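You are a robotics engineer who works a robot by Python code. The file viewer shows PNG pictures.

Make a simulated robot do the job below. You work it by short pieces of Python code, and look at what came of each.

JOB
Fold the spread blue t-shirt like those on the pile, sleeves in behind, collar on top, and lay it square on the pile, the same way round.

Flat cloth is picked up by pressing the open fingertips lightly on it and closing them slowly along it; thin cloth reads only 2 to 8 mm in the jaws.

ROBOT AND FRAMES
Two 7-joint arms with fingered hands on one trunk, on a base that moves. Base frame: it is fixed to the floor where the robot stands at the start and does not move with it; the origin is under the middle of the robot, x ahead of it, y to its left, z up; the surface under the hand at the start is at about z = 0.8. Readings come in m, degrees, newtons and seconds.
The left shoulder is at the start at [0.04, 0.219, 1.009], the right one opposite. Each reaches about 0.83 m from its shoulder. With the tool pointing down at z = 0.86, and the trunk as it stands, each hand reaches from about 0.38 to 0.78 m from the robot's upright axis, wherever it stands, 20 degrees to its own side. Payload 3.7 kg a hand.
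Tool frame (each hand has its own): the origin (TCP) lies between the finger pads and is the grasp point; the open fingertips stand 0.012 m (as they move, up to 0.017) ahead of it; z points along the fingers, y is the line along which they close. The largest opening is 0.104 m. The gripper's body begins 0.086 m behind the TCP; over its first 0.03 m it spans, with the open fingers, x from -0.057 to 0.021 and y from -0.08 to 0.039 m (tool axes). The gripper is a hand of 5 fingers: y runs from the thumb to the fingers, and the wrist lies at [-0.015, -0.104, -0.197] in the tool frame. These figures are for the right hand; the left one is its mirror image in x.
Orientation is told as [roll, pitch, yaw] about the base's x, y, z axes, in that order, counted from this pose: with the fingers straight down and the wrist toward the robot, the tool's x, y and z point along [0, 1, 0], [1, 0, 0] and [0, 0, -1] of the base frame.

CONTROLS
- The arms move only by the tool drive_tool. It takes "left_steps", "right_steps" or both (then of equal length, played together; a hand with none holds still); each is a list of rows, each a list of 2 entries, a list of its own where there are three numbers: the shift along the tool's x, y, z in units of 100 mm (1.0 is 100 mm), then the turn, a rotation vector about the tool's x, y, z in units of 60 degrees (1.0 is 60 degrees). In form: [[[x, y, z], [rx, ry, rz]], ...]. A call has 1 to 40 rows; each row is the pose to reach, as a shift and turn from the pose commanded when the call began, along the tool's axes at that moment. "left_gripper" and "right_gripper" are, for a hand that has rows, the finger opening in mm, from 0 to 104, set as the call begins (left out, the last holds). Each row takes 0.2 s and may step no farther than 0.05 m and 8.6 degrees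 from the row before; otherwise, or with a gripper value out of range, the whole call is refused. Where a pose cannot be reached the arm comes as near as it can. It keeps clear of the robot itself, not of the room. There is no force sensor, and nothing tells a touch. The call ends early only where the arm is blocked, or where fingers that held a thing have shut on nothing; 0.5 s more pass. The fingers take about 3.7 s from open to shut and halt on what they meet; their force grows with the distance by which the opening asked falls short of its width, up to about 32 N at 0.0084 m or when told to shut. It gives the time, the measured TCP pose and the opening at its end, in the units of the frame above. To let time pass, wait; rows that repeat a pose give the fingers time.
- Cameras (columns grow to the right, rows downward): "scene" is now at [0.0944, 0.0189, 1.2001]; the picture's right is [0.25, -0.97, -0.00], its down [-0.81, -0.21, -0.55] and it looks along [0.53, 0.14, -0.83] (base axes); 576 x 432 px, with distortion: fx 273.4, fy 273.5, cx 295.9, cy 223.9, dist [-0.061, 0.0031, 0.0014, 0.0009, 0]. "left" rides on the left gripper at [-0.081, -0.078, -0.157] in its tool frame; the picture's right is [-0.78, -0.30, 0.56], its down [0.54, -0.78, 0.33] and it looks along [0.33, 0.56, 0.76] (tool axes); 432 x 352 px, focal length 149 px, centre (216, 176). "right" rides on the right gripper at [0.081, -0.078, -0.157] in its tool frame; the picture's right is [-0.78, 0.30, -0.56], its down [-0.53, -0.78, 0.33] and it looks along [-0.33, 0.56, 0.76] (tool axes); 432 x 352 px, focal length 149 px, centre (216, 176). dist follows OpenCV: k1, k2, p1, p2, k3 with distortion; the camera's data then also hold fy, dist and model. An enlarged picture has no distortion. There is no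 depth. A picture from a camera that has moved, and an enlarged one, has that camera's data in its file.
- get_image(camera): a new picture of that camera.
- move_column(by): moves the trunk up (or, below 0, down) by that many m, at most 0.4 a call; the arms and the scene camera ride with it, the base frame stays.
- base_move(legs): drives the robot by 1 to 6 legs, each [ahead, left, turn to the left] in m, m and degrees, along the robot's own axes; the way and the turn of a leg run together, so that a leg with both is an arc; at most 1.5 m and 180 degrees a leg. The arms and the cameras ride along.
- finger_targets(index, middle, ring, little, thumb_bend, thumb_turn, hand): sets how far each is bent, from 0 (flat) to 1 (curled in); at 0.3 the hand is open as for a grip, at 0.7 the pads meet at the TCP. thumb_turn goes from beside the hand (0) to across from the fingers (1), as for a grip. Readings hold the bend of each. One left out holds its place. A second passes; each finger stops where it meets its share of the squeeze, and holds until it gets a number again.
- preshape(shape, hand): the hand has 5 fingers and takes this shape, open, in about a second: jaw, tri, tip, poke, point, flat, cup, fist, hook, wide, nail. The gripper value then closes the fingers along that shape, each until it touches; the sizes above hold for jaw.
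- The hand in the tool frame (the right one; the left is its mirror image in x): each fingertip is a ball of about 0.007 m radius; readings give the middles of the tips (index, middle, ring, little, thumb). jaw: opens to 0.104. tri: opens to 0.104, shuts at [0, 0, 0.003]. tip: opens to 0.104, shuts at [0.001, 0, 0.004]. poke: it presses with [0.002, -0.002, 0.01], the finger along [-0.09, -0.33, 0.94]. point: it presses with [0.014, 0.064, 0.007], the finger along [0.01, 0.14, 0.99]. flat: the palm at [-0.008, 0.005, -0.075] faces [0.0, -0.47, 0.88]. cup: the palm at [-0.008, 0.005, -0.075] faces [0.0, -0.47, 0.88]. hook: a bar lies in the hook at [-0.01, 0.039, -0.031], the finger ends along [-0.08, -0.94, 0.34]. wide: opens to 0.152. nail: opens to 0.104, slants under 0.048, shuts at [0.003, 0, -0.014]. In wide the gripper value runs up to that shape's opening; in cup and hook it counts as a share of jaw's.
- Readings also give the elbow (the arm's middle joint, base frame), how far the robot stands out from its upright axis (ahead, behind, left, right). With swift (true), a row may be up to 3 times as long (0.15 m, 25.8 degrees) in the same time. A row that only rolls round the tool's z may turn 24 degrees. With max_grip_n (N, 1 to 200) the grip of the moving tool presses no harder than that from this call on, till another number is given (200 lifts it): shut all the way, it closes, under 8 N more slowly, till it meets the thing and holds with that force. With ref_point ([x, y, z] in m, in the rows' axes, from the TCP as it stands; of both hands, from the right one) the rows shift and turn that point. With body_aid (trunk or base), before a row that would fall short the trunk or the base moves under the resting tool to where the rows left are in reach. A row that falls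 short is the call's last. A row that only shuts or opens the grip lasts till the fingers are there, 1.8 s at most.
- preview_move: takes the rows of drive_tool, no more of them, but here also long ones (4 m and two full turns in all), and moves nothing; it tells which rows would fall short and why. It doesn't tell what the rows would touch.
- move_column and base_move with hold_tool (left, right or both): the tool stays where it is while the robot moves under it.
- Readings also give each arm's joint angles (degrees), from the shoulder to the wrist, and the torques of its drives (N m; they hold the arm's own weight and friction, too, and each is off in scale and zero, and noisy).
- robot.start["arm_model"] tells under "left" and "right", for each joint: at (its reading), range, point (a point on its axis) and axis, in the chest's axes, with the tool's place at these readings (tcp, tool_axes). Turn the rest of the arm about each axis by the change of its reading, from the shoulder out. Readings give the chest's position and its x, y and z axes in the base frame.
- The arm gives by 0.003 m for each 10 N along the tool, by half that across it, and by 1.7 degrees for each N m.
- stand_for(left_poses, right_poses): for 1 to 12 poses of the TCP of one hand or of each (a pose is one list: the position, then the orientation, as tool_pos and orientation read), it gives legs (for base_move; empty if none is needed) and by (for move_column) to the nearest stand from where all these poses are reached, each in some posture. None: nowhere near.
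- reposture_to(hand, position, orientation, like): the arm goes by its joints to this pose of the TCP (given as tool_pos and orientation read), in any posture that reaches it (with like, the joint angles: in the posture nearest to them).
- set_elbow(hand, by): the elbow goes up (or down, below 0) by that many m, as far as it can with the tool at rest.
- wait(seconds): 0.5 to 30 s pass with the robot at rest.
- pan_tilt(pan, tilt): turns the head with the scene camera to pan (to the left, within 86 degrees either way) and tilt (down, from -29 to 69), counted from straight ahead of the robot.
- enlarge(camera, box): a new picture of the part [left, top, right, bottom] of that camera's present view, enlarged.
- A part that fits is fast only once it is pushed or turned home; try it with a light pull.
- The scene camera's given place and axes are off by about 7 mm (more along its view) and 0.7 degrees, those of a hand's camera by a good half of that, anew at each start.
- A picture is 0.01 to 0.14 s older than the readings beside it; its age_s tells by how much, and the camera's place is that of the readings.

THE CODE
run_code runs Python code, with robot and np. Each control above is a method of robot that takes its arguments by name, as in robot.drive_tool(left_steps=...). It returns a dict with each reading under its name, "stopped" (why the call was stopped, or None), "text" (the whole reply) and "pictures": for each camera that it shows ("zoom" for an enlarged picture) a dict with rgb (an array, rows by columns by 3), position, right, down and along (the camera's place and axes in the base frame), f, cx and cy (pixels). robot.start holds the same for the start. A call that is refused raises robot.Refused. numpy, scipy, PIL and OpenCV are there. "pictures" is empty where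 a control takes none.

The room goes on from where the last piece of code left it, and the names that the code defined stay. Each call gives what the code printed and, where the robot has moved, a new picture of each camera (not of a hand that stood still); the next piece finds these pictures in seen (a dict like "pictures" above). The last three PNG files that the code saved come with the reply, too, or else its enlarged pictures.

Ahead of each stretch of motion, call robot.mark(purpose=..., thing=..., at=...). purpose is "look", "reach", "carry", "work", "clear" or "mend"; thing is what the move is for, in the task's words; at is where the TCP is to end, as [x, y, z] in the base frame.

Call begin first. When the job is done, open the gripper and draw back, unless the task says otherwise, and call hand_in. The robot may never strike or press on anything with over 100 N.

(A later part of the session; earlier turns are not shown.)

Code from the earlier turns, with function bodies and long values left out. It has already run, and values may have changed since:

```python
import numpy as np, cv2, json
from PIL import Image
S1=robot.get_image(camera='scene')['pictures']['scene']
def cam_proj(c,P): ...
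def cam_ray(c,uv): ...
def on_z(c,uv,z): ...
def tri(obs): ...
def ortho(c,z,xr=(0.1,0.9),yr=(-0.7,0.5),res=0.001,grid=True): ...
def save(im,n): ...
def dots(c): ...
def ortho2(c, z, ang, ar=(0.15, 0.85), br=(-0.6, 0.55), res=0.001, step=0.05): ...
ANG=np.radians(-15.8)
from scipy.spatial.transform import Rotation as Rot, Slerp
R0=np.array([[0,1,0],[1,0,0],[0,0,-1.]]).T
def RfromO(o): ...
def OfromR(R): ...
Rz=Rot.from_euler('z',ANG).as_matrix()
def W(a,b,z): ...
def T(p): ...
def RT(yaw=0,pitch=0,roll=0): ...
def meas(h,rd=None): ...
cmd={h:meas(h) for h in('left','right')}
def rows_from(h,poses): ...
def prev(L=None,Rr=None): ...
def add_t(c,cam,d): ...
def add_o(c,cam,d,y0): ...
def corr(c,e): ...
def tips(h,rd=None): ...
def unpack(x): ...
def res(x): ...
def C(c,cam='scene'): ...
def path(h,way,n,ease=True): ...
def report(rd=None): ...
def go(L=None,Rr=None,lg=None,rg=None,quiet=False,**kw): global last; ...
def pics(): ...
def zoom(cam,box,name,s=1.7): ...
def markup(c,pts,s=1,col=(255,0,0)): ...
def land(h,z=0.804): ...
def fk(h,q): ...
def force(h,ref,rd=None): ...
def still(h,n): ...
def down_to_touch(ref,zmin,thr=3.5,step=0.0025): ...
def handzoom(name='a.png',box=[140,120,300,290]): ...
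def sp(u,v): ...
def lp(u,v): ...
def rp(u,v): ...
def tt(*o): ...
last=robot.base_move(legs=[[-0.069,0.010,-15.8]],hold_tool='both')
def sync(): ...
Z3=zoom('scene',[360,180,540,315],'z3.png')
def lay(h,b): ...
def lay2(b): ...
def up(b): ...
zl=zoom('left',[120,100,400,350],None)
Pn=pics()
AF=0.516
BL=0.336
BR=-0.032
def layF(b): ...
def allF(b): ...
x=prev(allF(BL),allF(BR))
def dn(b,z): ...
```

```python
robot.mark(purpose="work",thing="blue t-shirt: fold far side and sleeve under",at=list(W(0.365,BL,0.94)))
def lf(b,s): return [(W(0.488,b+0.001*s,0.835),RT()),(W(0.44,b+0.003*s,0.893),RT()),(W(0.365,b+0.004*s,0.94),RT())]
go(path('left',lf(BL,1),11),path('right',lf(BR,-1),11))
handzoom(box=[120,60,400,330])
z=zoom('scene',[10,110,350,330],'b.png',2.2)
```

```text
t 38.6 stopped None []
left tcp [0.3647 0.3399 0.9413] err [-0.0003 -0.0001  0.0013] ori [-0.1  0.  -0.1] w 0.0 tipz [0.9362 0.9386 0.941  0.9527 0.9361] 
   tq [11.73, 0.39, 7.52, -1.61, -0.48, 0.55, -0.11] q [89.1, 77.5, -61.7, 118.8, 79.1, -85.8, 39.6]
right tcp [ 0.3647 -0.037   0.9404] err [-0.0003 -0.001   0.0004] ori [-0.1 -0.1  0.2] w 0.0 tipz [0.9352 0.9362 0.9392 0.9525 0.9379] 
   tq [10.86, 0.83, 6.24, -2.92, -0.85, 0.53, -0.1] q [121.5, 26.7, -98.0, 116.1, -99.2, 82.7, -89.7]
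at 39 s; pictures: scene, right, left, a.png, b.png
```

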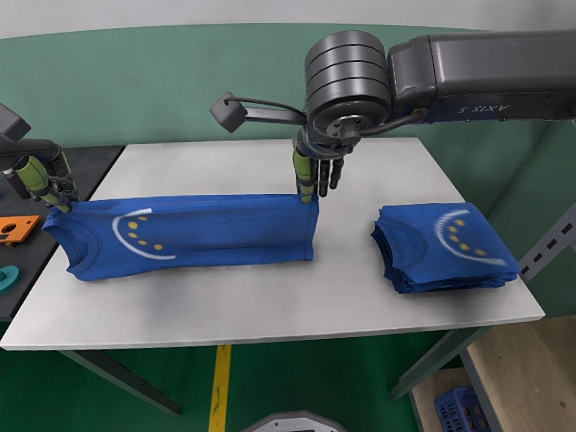

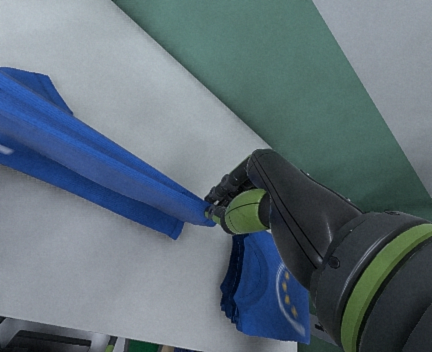

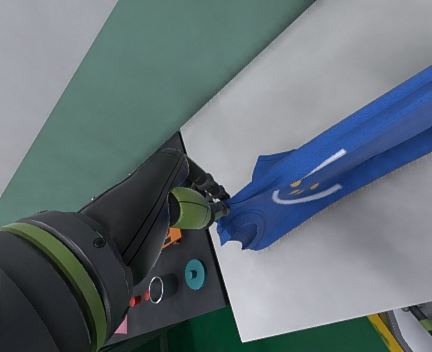

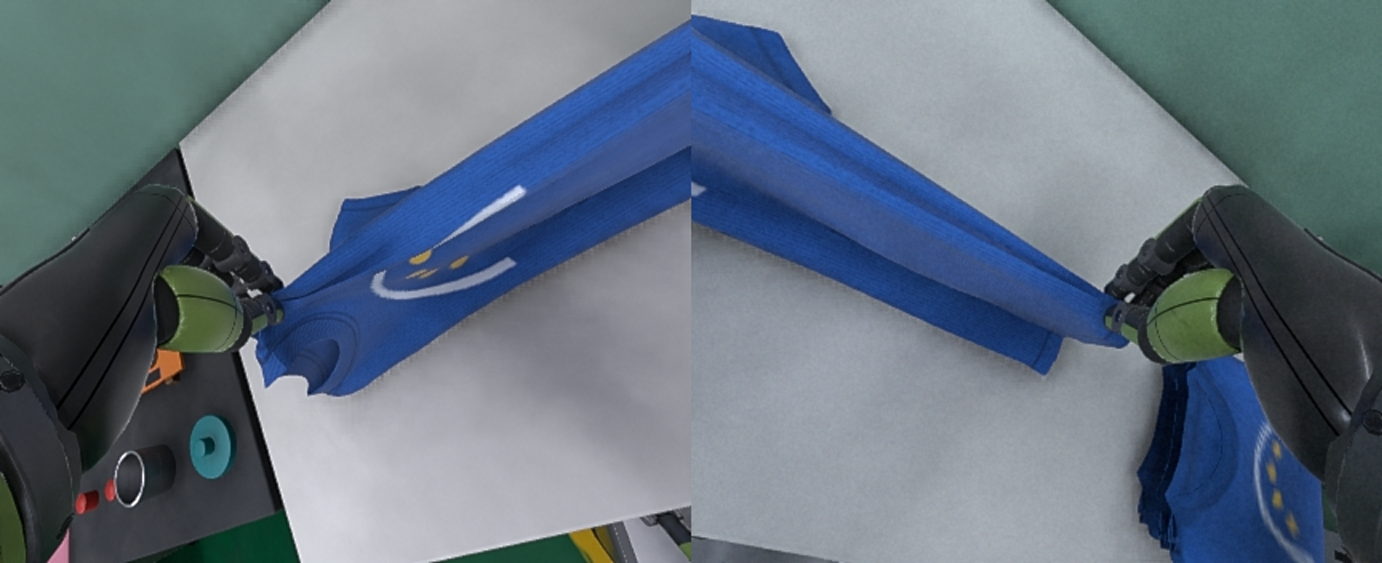

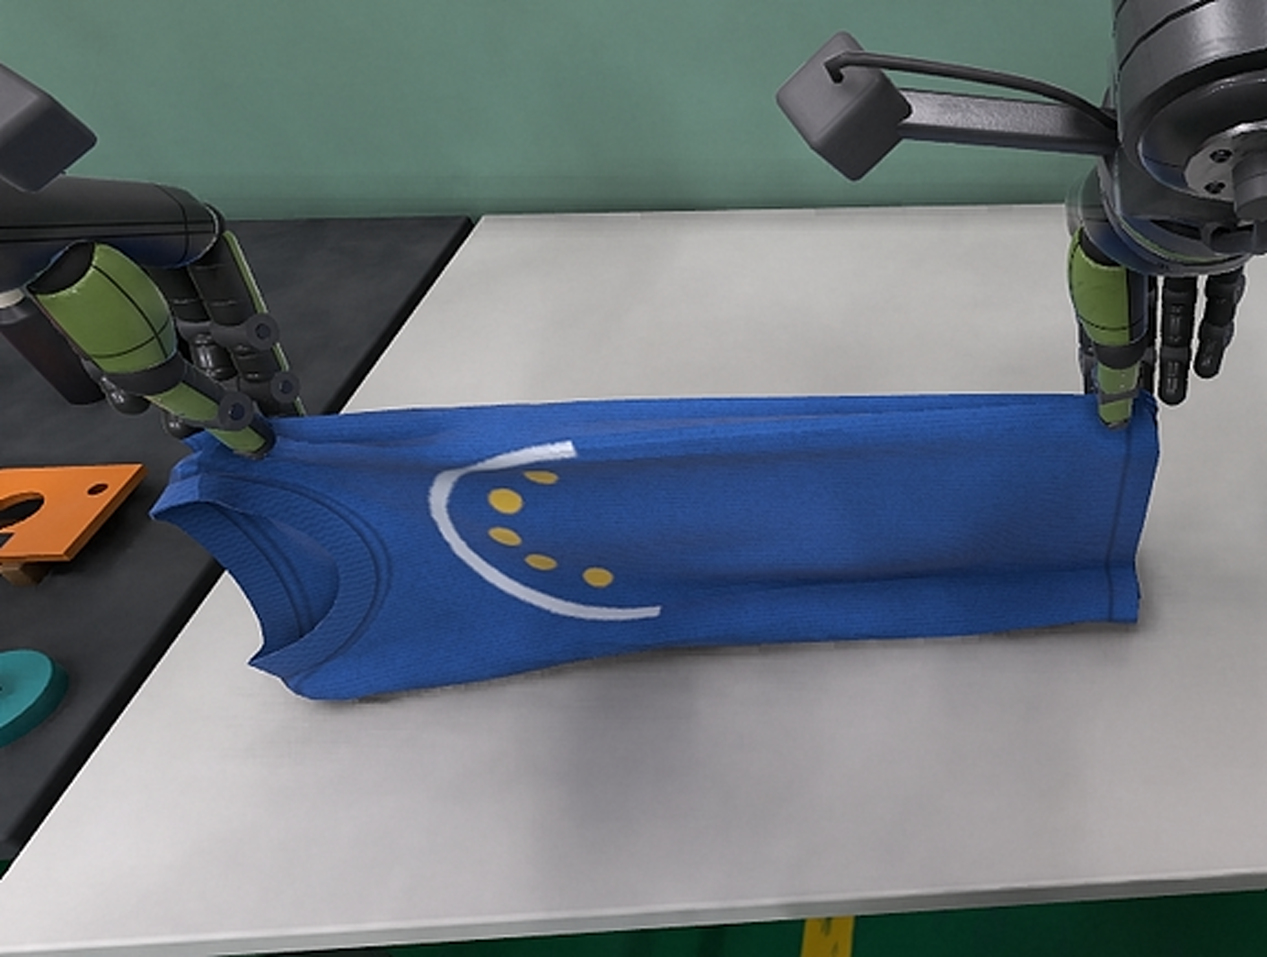

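```python
zl=zoom('left',[230,120,330,200],None); zr=zoom('right',[0,40,110,130],None); wl=zl['rgb'].shape[1]
print(zl['rgb'].shape,zr['rgb'].shape)
def bright(im,g=0.7): return (255*(im/255.)**g).astype(np.uint8)
save(cv2.resize(bright(np.hstack([zl['rgb'],zr['rgb']])),None,fx=1.6,fy=1.6,interpolation=cv2.INTER_CUBIC),'a.png')
```

```text
(352, 432, 3) (352, 432, 3)
at 39 s; pictures: a.png
```

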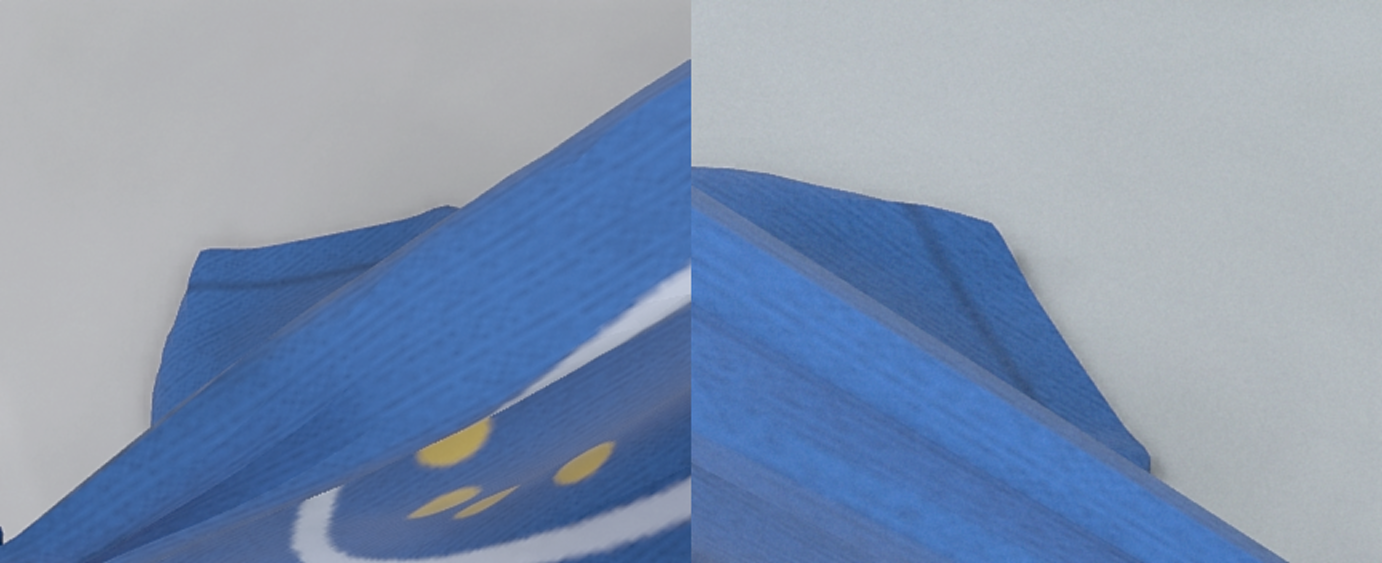

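```python
print('tip',tt(lp(201,251),rp(992,222)))
print('cuff',tt(lp(447,206),rp(1148,452)))
print([T(on_z(*rp(u,v),z)[0]) for z in (0.805,0.82) for u,v in [(692,166),(770,174),(900,203)]])
```

```text
tip (array([0.481, 0.271, 0.801]), [array([-1.4, -1.9]), array([-1.8,  2.3])])
cuff (array([0.447, 0.207, 0.8  ]), [array([-1.7, -2.3]), array([-2. ,  2.4])])
[array([0.4464, 0.3035, 0.805 ]), array([0.4558, 0.2966, 0.805 ]), array([0.4691, 0.2807, 0.805 ]), array([0.4383, 0.2901, 0.82  ]), array([0.4472, 0.2836, 0.82  ]), array([0.4598, 0.2685, 0.82  ])]
at 39 s; pictures: none, as the robot has not moved
```

```python
go(path('left',[(W(0.348,BL+0.004,0.965),RT(pitch=4))],3),path('right',[(W(0.348,BR-0.004,0.962),RT(pitch=4))],3))
handzoom(box=[170,100,400,300])
z=zoom('scene',[0,110,350,330],'b.png',2.2)
```

```text
t 40.3 stopped None []
left tcp [0.3475 0.3398 0.9666] err [-0.0005 -0.0002  0.0016] ori [ 0.2  4.  -0.1] w 0.0 tipz [0.961  0.964  0.9664 0.978  0.9619] 
   tq [13.16, 0.2, 7.63, -1.54, -0.39, 0.42, -0.05] q [93.0, 75.1, -59.5, 116.5, 83.8, -94.5, 38.8]
right tcp [ 0.3478 -0.036   0.9625] err [-0.0002  0.      0.0005] ori [-0.   3.9  0.2] w 0.0 tipz [0.9569 0.9581 0.9614 0.9744 0.9606] 
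   tq [9.62, 0.38, 5.95, -2.83, -0.84, 0.31, -0.09] q [123.4, 26.7, -94.9, 114.0, -91.8, 85.4, -92.8]
at 41 s; pictures: scene, right, left, a.png, b.png
```

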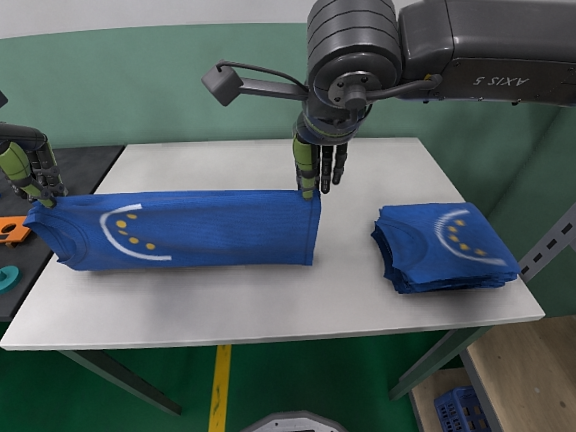

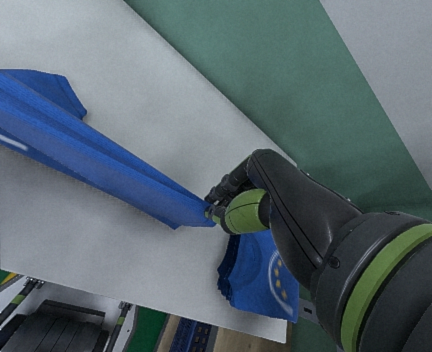

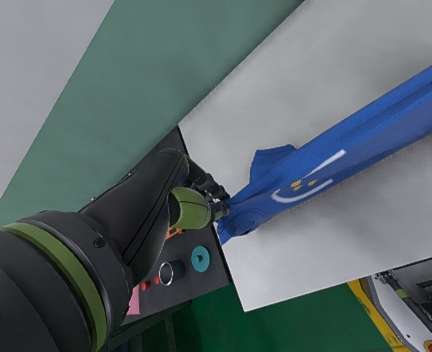

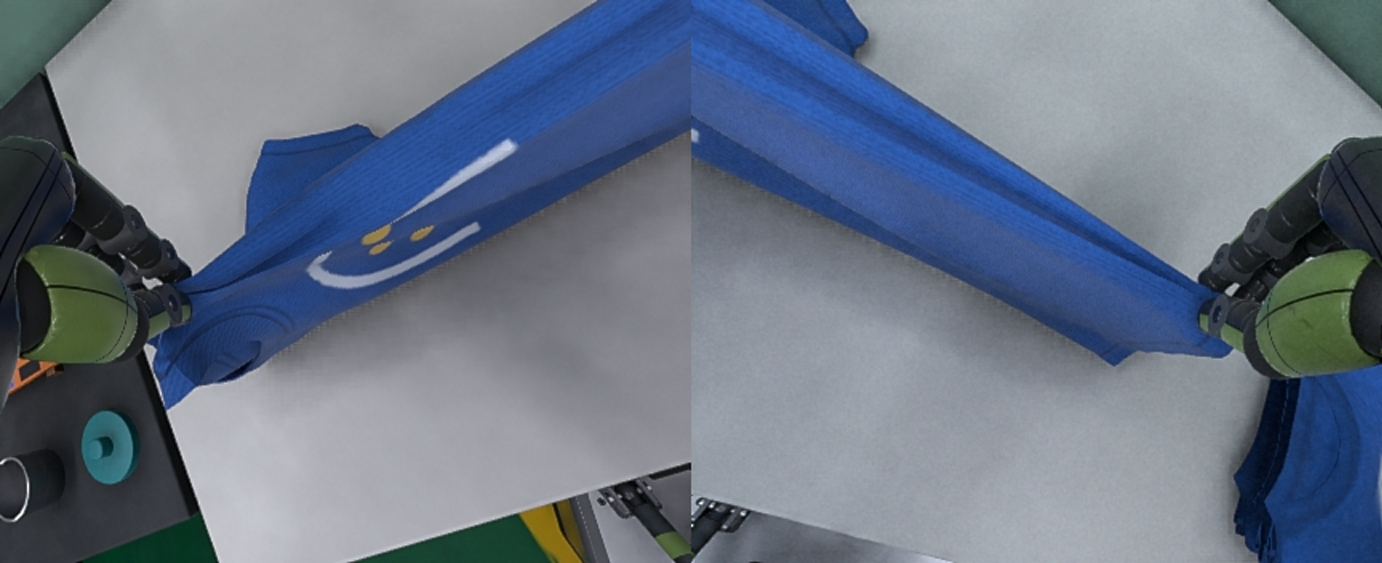

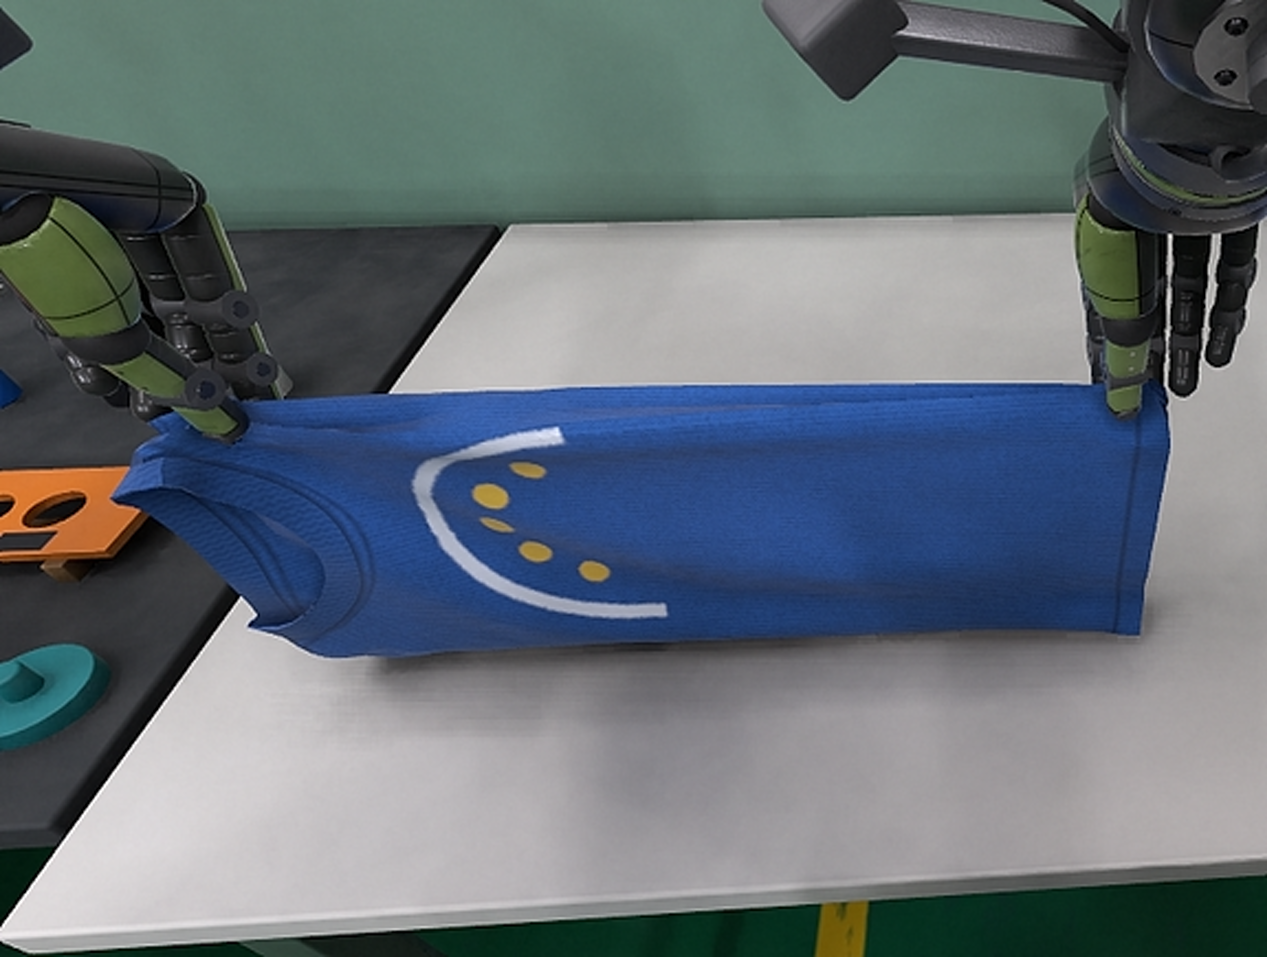

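```python
robot.mark(purpose="work",thing="blue t-shirt: fold far side and sleeve under",at=list(W(0.49,BL,0.823)))
def layF(b): return [(W(0.385,b,0.94),RT(pitch=16)),(W(0.415,b,0.895),RT(pitch=30)),(W(0.434,b,0.853),RT(pitch=38)),(W(0.462,b,0.834),RT(pitch=38)),(W(0.482,b,0.826),RT(pitch=35))]
Lp,Rp=path('left',layF(BL+0.004),16),path('right',layF(BR-0.004),16)
x=prev(Lp,Rp); print(x['text'][:300])
if 'every row' in x['text']:
    go(Lp,Rp)
    handzoom(box=[150,60,432,330])
    z=zoom('scene',[40,130,340,330],'b.png',2.2)
    save(ortho2(z,0.81,ANG,(0.25,0.65),(-0.15,0.45),0.0005),'c.png')
```

```text
every row is in reach
left fingertips at the last pose, as now bent (base frame): [[0.557, 0.188, 0.819], [0.558, 0.208, 0.825], [0.564, 0.222, 0.827], [0.576, 0.235, 0.836], [0.549, 0.196, 0.827]]
right fingertips at the last pose, as now bent (base frame): [[0.457, -0.161, 0.82], [0.451, -0.179, 0
t 45.0 stopped None []
left tcp [0.4821 0.3402 0.8271] err [0.0001 0.0002 0.0011] ori [ 0.3 35.   0.3] w 0.0 tipz [0.8187 0.8253 0.827  0.8353 0.8265] 
   tq [23.36, 2.02, 6.69, 1.3, -0.08, 0.11, -0.07] q [87.2, 40.4, -74.4, 57.0, 79.7, -98.3, 15.3]
right tcp [ 0.4822 -0.0359  0.8267] err [0.0002 0.0001 0.0007] ori [-0.2 35.  -0.2] w 0.0 tipz [0.8186 0.8212 0.8264 0.8362 0.8293] 
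   tq [16.22, 1.77, 5.1, -1.18, -0.4, 0.24, -0.01] q [98.8, 7.7, -100.0, 52.9, -79.3, 86.9, -135.6]
at 45 s; pictures: scene, right, left, a.png, b.png, c.png
```

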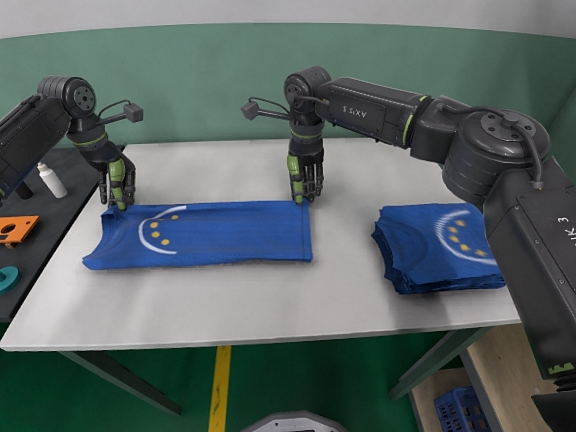

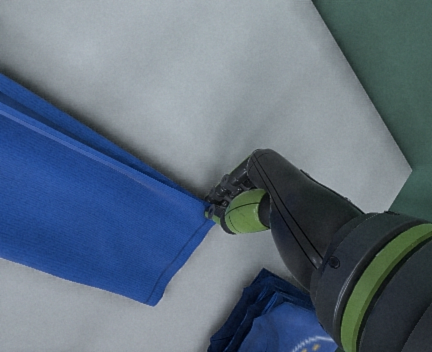

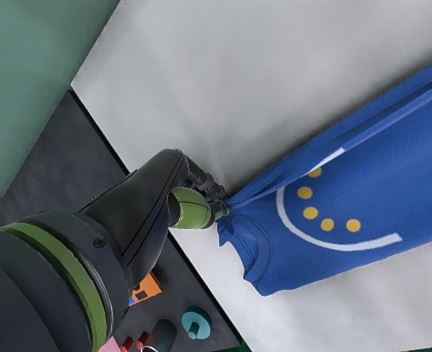

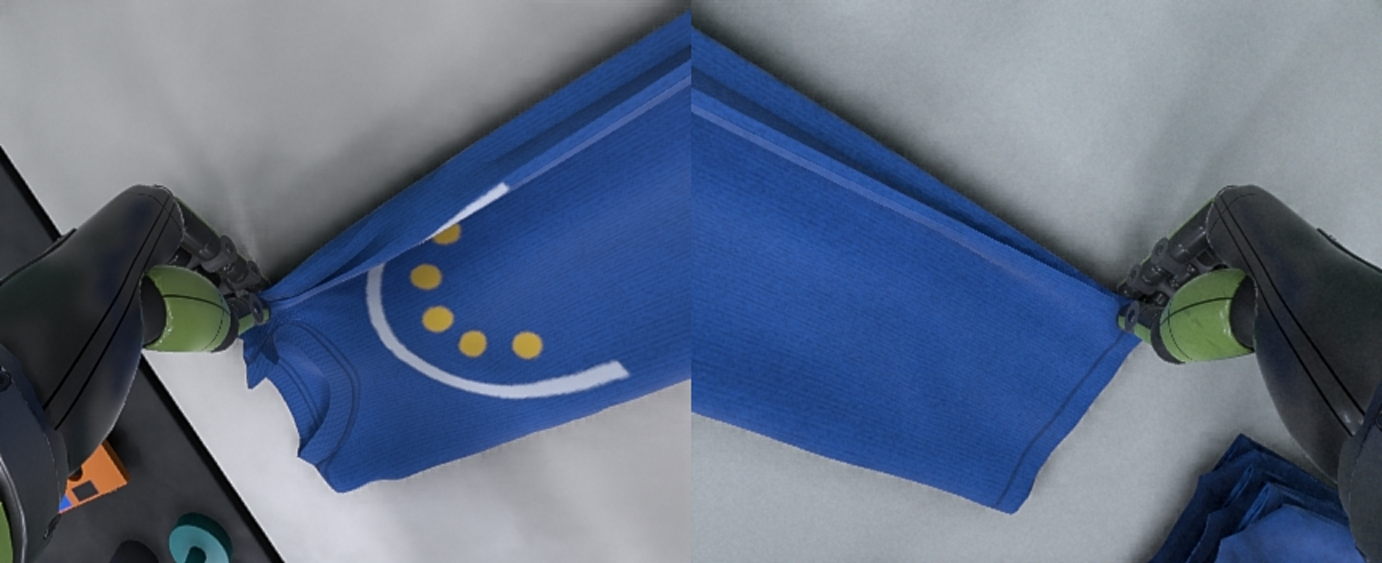

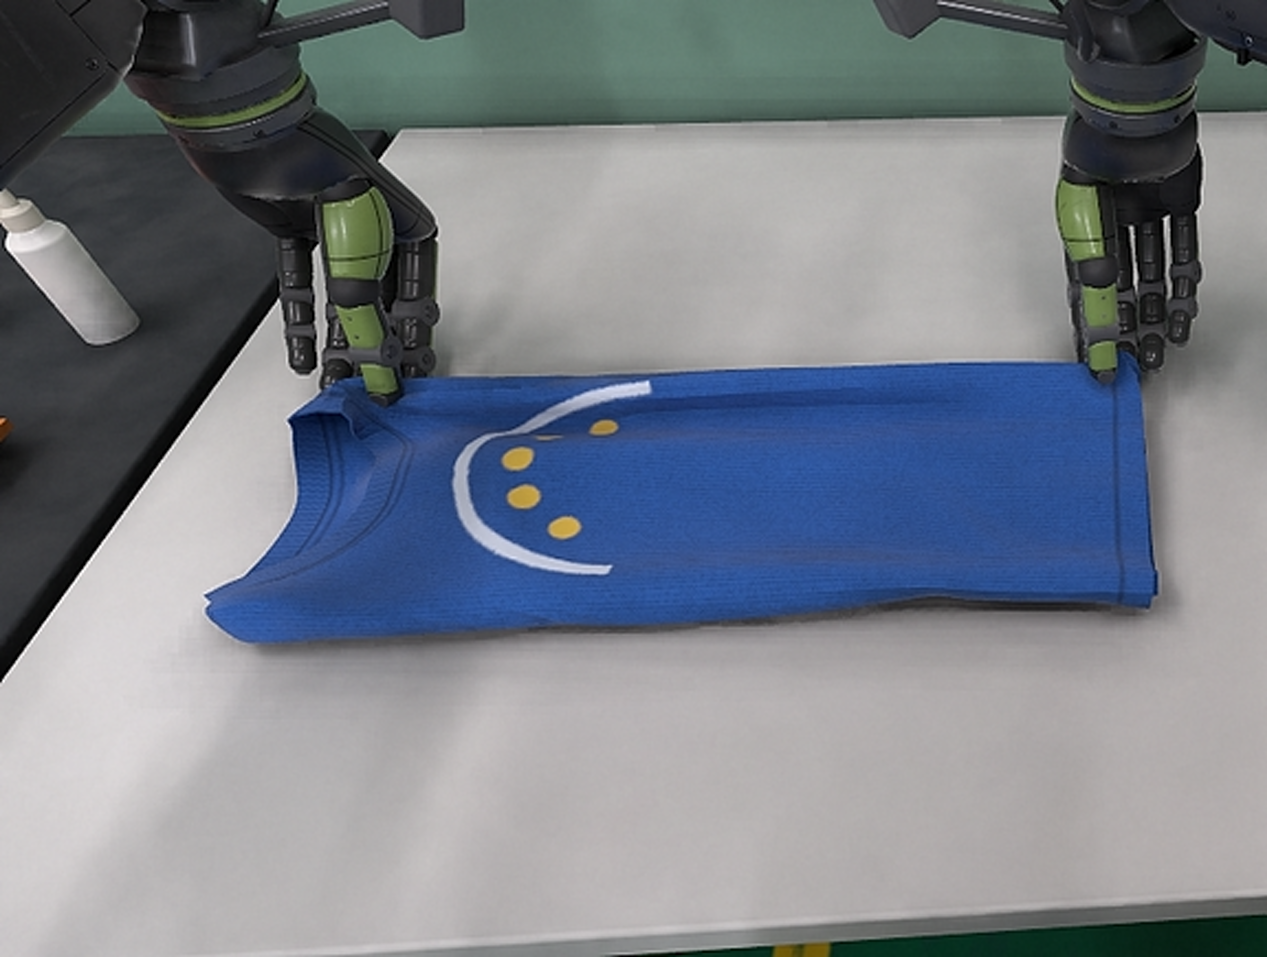

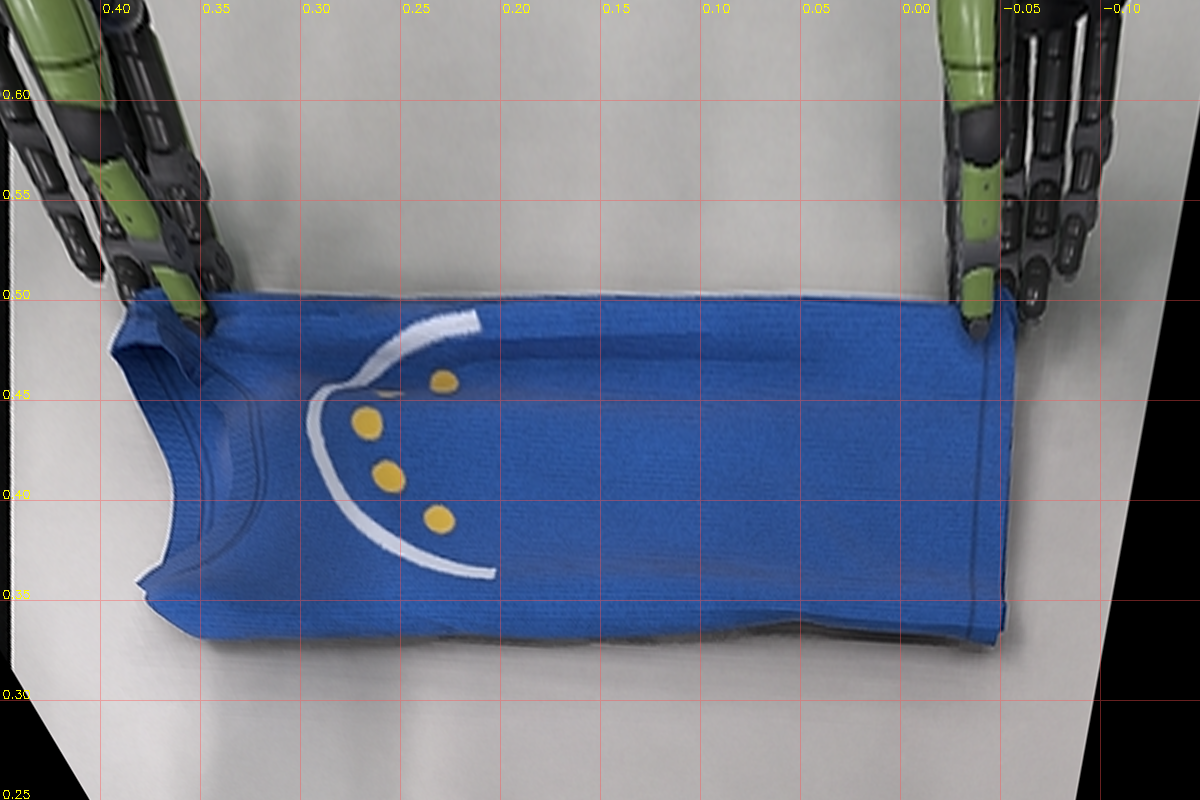

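```python
go(path('left',[(W(0.494,BL+0.001,0.823),RT(pitch=30))],2),path('right',[(W(0.492,BR-0.001,0.822),RT(pitch=30))],2),quiet=True)
robot.mark(purpose="clear",thing="blue t-shirt, far fold",at=list(W(0.51,BL,0.88)))
go(path('left',[(W(0.502,BL,0.824),RT(pitch=17))],5),path('right',[(W(0.500,BR,0.824),RT(pitch=17))],5),44,44,quiet=True)
def up(b): return [(W(0.51,b,0.855),RT(pitch=13)),(W(0.515,b,0.905),RT(pitch=4))]
go(path('left',up(BL),5),path('right',up(BR),5))
handzoom(box=[150,60,432,352])
z=zoom('scene',[40,130,340,330],'b.png',2.2)
save(ortho2(z,0.81,ANG,(0.25,0.65),(-0.15,0.45),0.0005),'c.png')
```

```text
t 48.7 stopped None []
left tcp [0.5146 0.3358 0.9066] err [-0.0004 -0.0002  0.0016] ori [ 0.1  3.7 -0.1] w 0.0445 tipz [0.901  0.9007 0.9046 0.9165 0.9054] 
   tq [19.61, 0.73, 8.63, 0.32, -0.17, 1.06, -0.11] q [89.5, 54.1, -69.5, 83.7, 71.6, -80.3, 27.3]
right tcp [ 0.5145 -0.0323  0.9066] err [-0.0005 -0.0003  0.0016] ori [-0.1  4.   0. ] w 0.0429 tipz [0.9008 0.9004 0.9032 0.9162 0.9059] 
   tq [13.78, 0.98, 7.31, -2.25, -0.81, -0.3, 0.0] q [112.2, 16.8, -104.2, 79.7, -97.7, 71.3, -114.4]
at 49 s; pictures: scene, right, left, a.png, b.png, c.png
```

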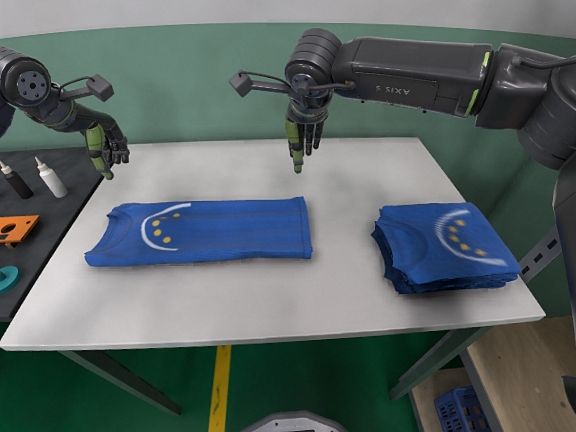

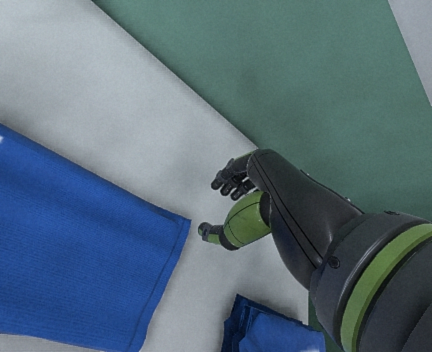

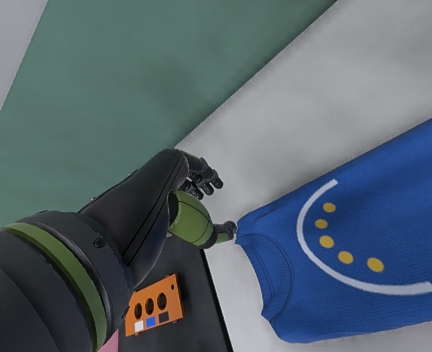

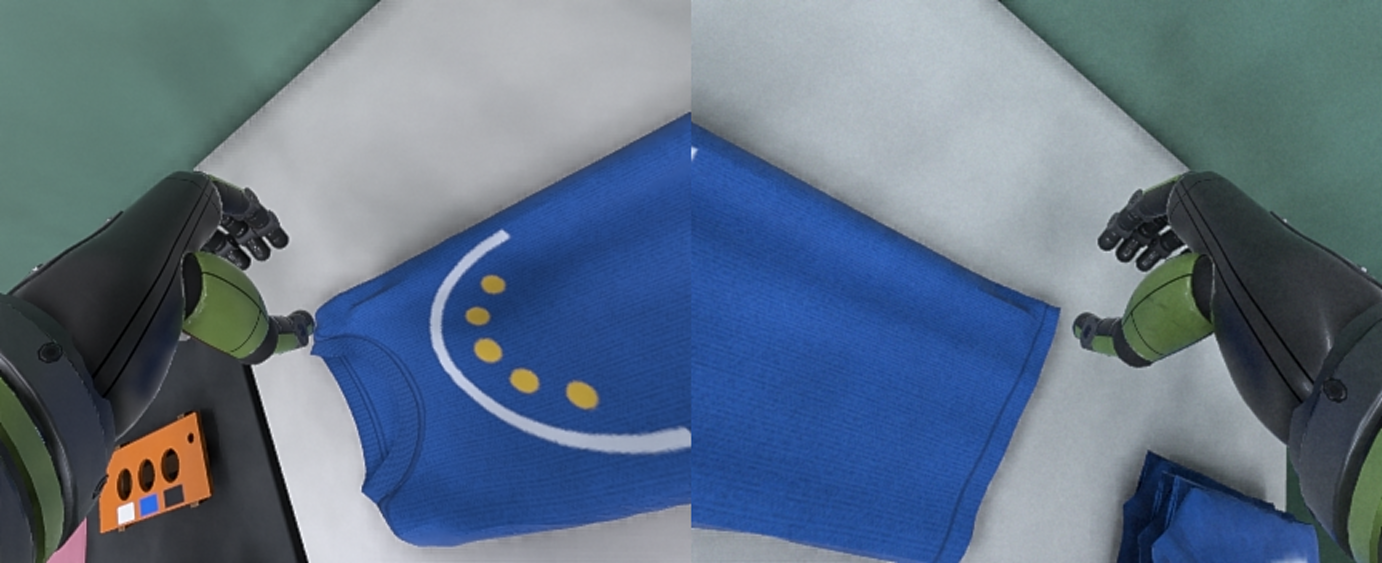

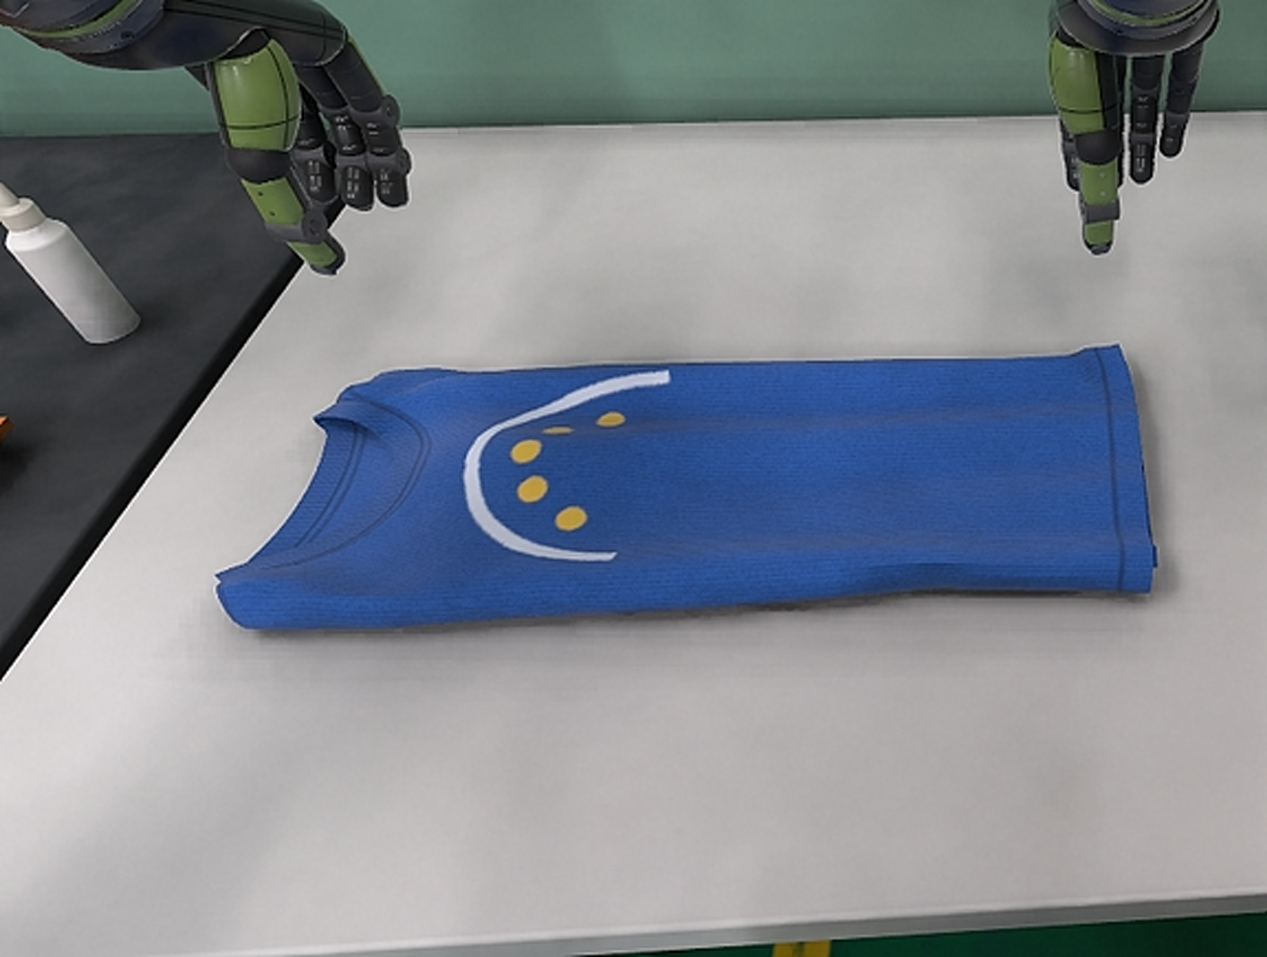

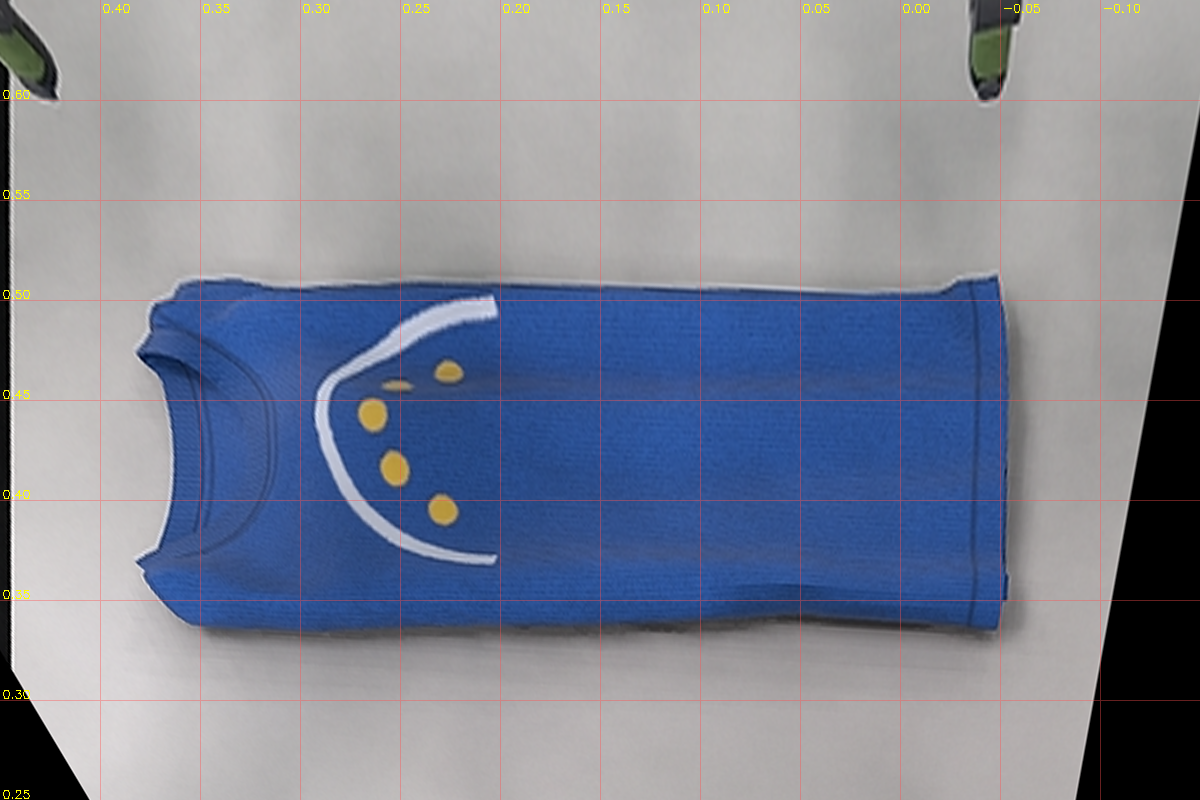

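```python
SS=pics(); ZS=zoom('scene',[40,130,340,330],None)
robot.mark(purpose="look",thing="room beside the pile",at=list(cmd['right'][0]))
last=robot.pan_tilt(pan=-38,tilt=30)
S4=C(robot.get_image(camera='scene')['pictures']['scene'])
save(cv2.resize(bright(S4['rgb'],0.8),None,fx=2,fy=2,interpolation=cv2.INTER_CUBIC),'a.png')
```

```text
at 50 s; pictures: scene, a.png
```

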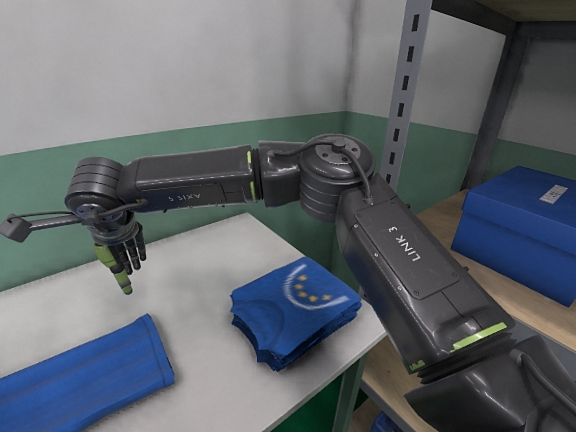

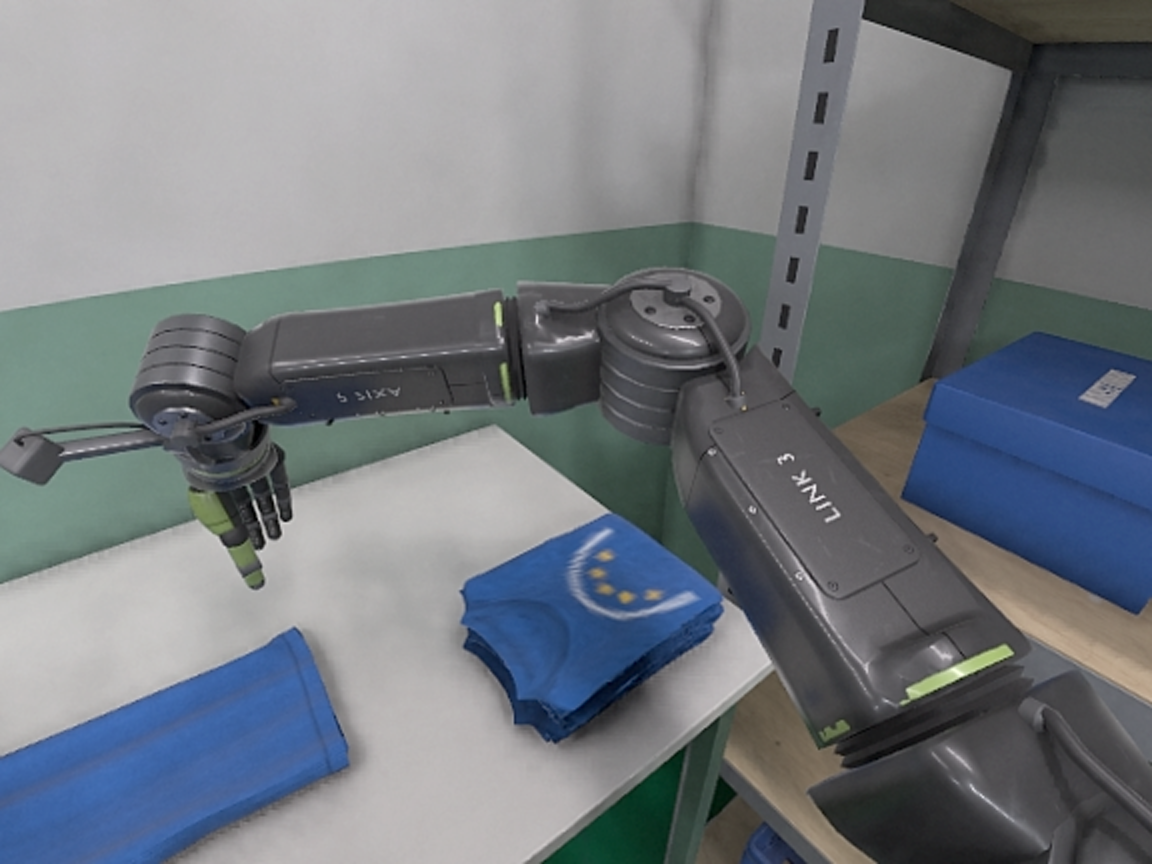

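```python
import os,glob
fs=sorted(glob.glob('*_right.png')); print(fs, os.getcwd())
im=Image.open(fs[-3]); print(im.info)
ims=[np.array(Image.open(f).convert('RGB')) for f in fs[-4:]]
save(cv2.resize(bright(np.vstack([np.hstack(ims[:2]),np.hstack(ims[2:])]),0.7),None,fx=1.6,fy=1.6,interpolation=cv2.INTER_CUBIC),'a.png')
def az(c,uv):
    d=T(cam_ray(c,uv)[0]); return T(c['position'])[:2].round(3), np.degrees(np.arctan2(d[1],d[0])).round(1), np.degrees(np.arcsin(d[2])).round(1)
for uv in [(831/2,45/2),(800/2,220/2),(784/2,316/2),(810/2,20/2),(862/2,10/2),(1030/2,45/2),(693/2,222/2)]: print(az(S4,uv))
print(az(Z3,(890/1.7,490/1.7)),az(Z3,(960/1.7,425/1.7)),az(C(S1),(425,303)))
```

```text
[] /workdir/runs/start0
Traceback (most recent call last):
  File "code34", line 4, in <module>
    im=Image.open(fs[-3]); print(im.info)
                  ~~^^^^
IndexError: list index out of range
at 50 s; pictures: none, as the robot has not moved
```

```python
print(sorted(os.listdir('.'))[-60:])
def az(c,uv):
    d=T(cam_ray(c,uv)[0]); return T(c['position']).round(3), np.degrees(np.arctan2(d[1],d[0])).round(1), np.degrees(np.arcsin(d[2])).round(1)
for uv in [(831/2,45/2),(800/2,220/2),(784/2,316/2),(810/2,20/2),(862/2,10/2),(1030/2,45/2),(693/2,222/2)]: print(az(S4,uv))
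print(az(Z3,(890/1.7,490/1.7)),az(Z3,(960/1.7,425/1.7)),az(C(S1),(425,303)))
Pn=pics()
save(cv2.resize(bright(np.hstack([Pn['left']['rgb'],Pn['right']['rgb']]),0.7),None,fx=1.6,fy=1.6,interpolation=cv2.INTER_CUBIC),'a.png')
save(cv2.resize(bright(S1['rgb'][270:350,370:490],0.5),None,fx=6,fy=6,interpolation=cv2.INTER_CUBIC),'b.png')
```

```text
['.link', '.mark', '.new', '.shown', 'a.png', 'b.png', 'c.png', 'now.json', 'o0.png', 'o1.png', 'olr.png', 'pics', 'printed.txt', 's2.png', 't0.png', 't1.png', 't2.png', 'z1.png', 'z2.png', 'z3.png', 'zc.png', 'zr.png']
(array([ 0.033, -0.05 ,  1.24 ]), np.float64(-57.9), np.float64(7.6))
(array([ 0.033, -0.05 ,  1.24 ]), np.float64(-57.8), np.float64(-6.3))
(array([ 0.033, -0.05 ,  1.24 ]), np.float64(-57.9), np.float64(-15.1))
(array([ 0.033, -0.05 ,  1.24 ]), np.float64(-55.9), np.float64(9.3))
(array([ 0.033, -0.05 ,  1.24 ]), np.float64(-59.8), np.float64(10.0))
(array([ 0.033, -0.05 ,  1.24 ]), np.float64(-72.3), np.float64(7.7))
(array([ 0.033, -0.05 ,  1.24 ]), np.float64(-47.9), np.float64(-7.1))
(array([0.037, 0.005, 1.215]), np.float64(-61.5), np.float64(-38.2)) (array([0.037, 0.005, 1.215]), np.float64(-61.4), np.float64(-35.5)) (array([0.094, 0.004, 1.201]), np.float64(-66.4), np.float64(-59.4))
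at 50 s; pictures: a.png, b.png
```

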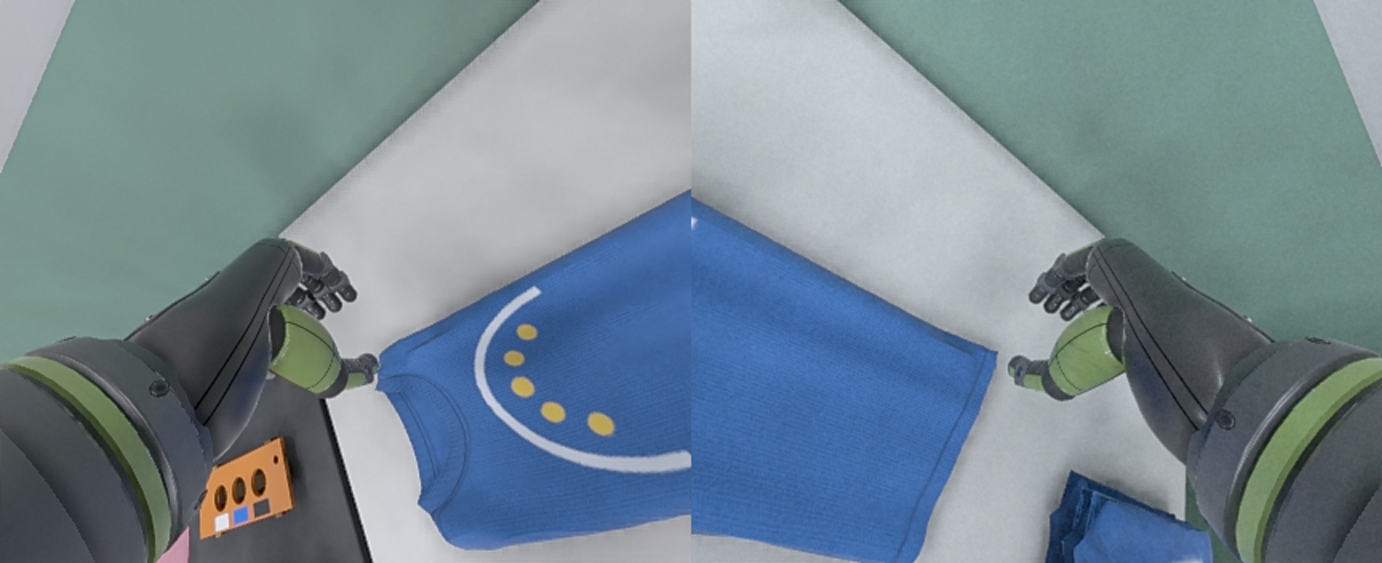

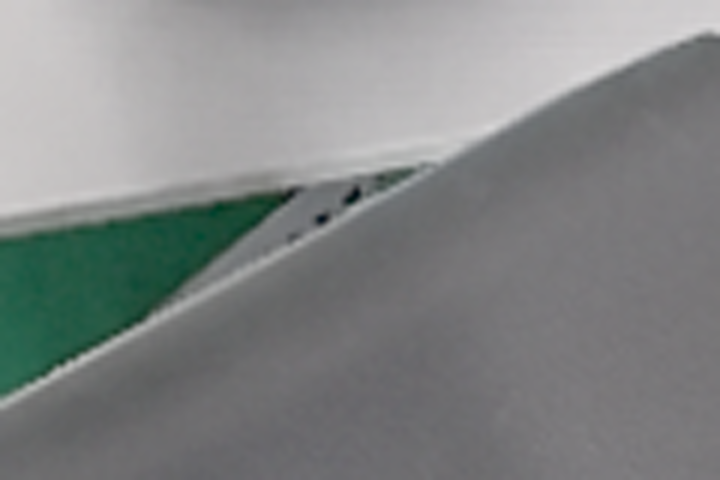

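```python
print(sorted(os.listdir('pics'))[-30:])
def Rhand(yaw=0,tilt=0,roll=0,skew=0):
    # yaw of the common frame; tilt about the fold axis; roll about the closing axis; skew about the tool axis
    return Rz@Rot.from_euler('z',yaw,degrees=True).as_matrix()@Rot.from_euler('y',tilt,degrees=True).as_matrix()@Rot.from_euler('x',roll,degrees=True).as_matrix()@Rot.from_euler('z',skew,degrees=True).as_matrix()@R0
def short(x):
    return {k:v for k,v in x.items() if 'short' in k} or 'ok'
for tl,tr,ro,sk in [(0,0,0,0),(0,0,8,0),(0,0,12,0),(0,0,16,0),(0,0,20,0),(0,0,8,15),(0,0,6,10),(0,0,0,25),(20,0,0,0),(35,0,0,0),(35,10,6,0),(0,-30,0,0)]:
    x=prev([(W(0.42,0.2,0.88),Rhand(0,tl,-ro,-sk)),(W(0.42,0.065,0.88),Rhand(0,tl,-ro,-sk))],[(W(0.42,-0.2,0.88),Rhand(0,tr,ro,sk)),(W(0.42,-0.065,0.88),Rhand(0,tr,ro,sk))])
    print(tl,tr,ro,sk,str(short(x))[:330])
print(T(Rhand(0,0,-10,0)[:,2]))
```

```text
['113_zoom.json', '113_zoom.png', '114_left.json', '114_left.png', '114_right.json', '114_right.png', '114_scene.json', '114_scene.png', '115_scene.json', '115_scene.png', '116_left.json', '116_left.png', '117_right.json', '117_right.png', '118_zoom.json', '118_zoom.png', '120_scene.json', '120_scene.png', '121_left.json', '121_left.png', '121_right.json', '121_right.png', '121_scene.json', '121_scene.png', '122_scene.json', '122_scene.png', '123_left.json', '123_left.png', '124_right.json', '124_right.png']
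0 0 0 0 ok
0 0 8 0 ok
0 0 12 0 ok
0 0 16 0 ok
0 0 20 0 ok
0 0 8 15 ok
0 0 6 10 ok
0 0 0 25 ok
20 0 0 0 ok
35 0 0 0 ok
35 10 6 0 ok
0 -30 0 0 ok
[ 0.     -0.1736 -0.9848]
at 50 s; pictures: scene
```

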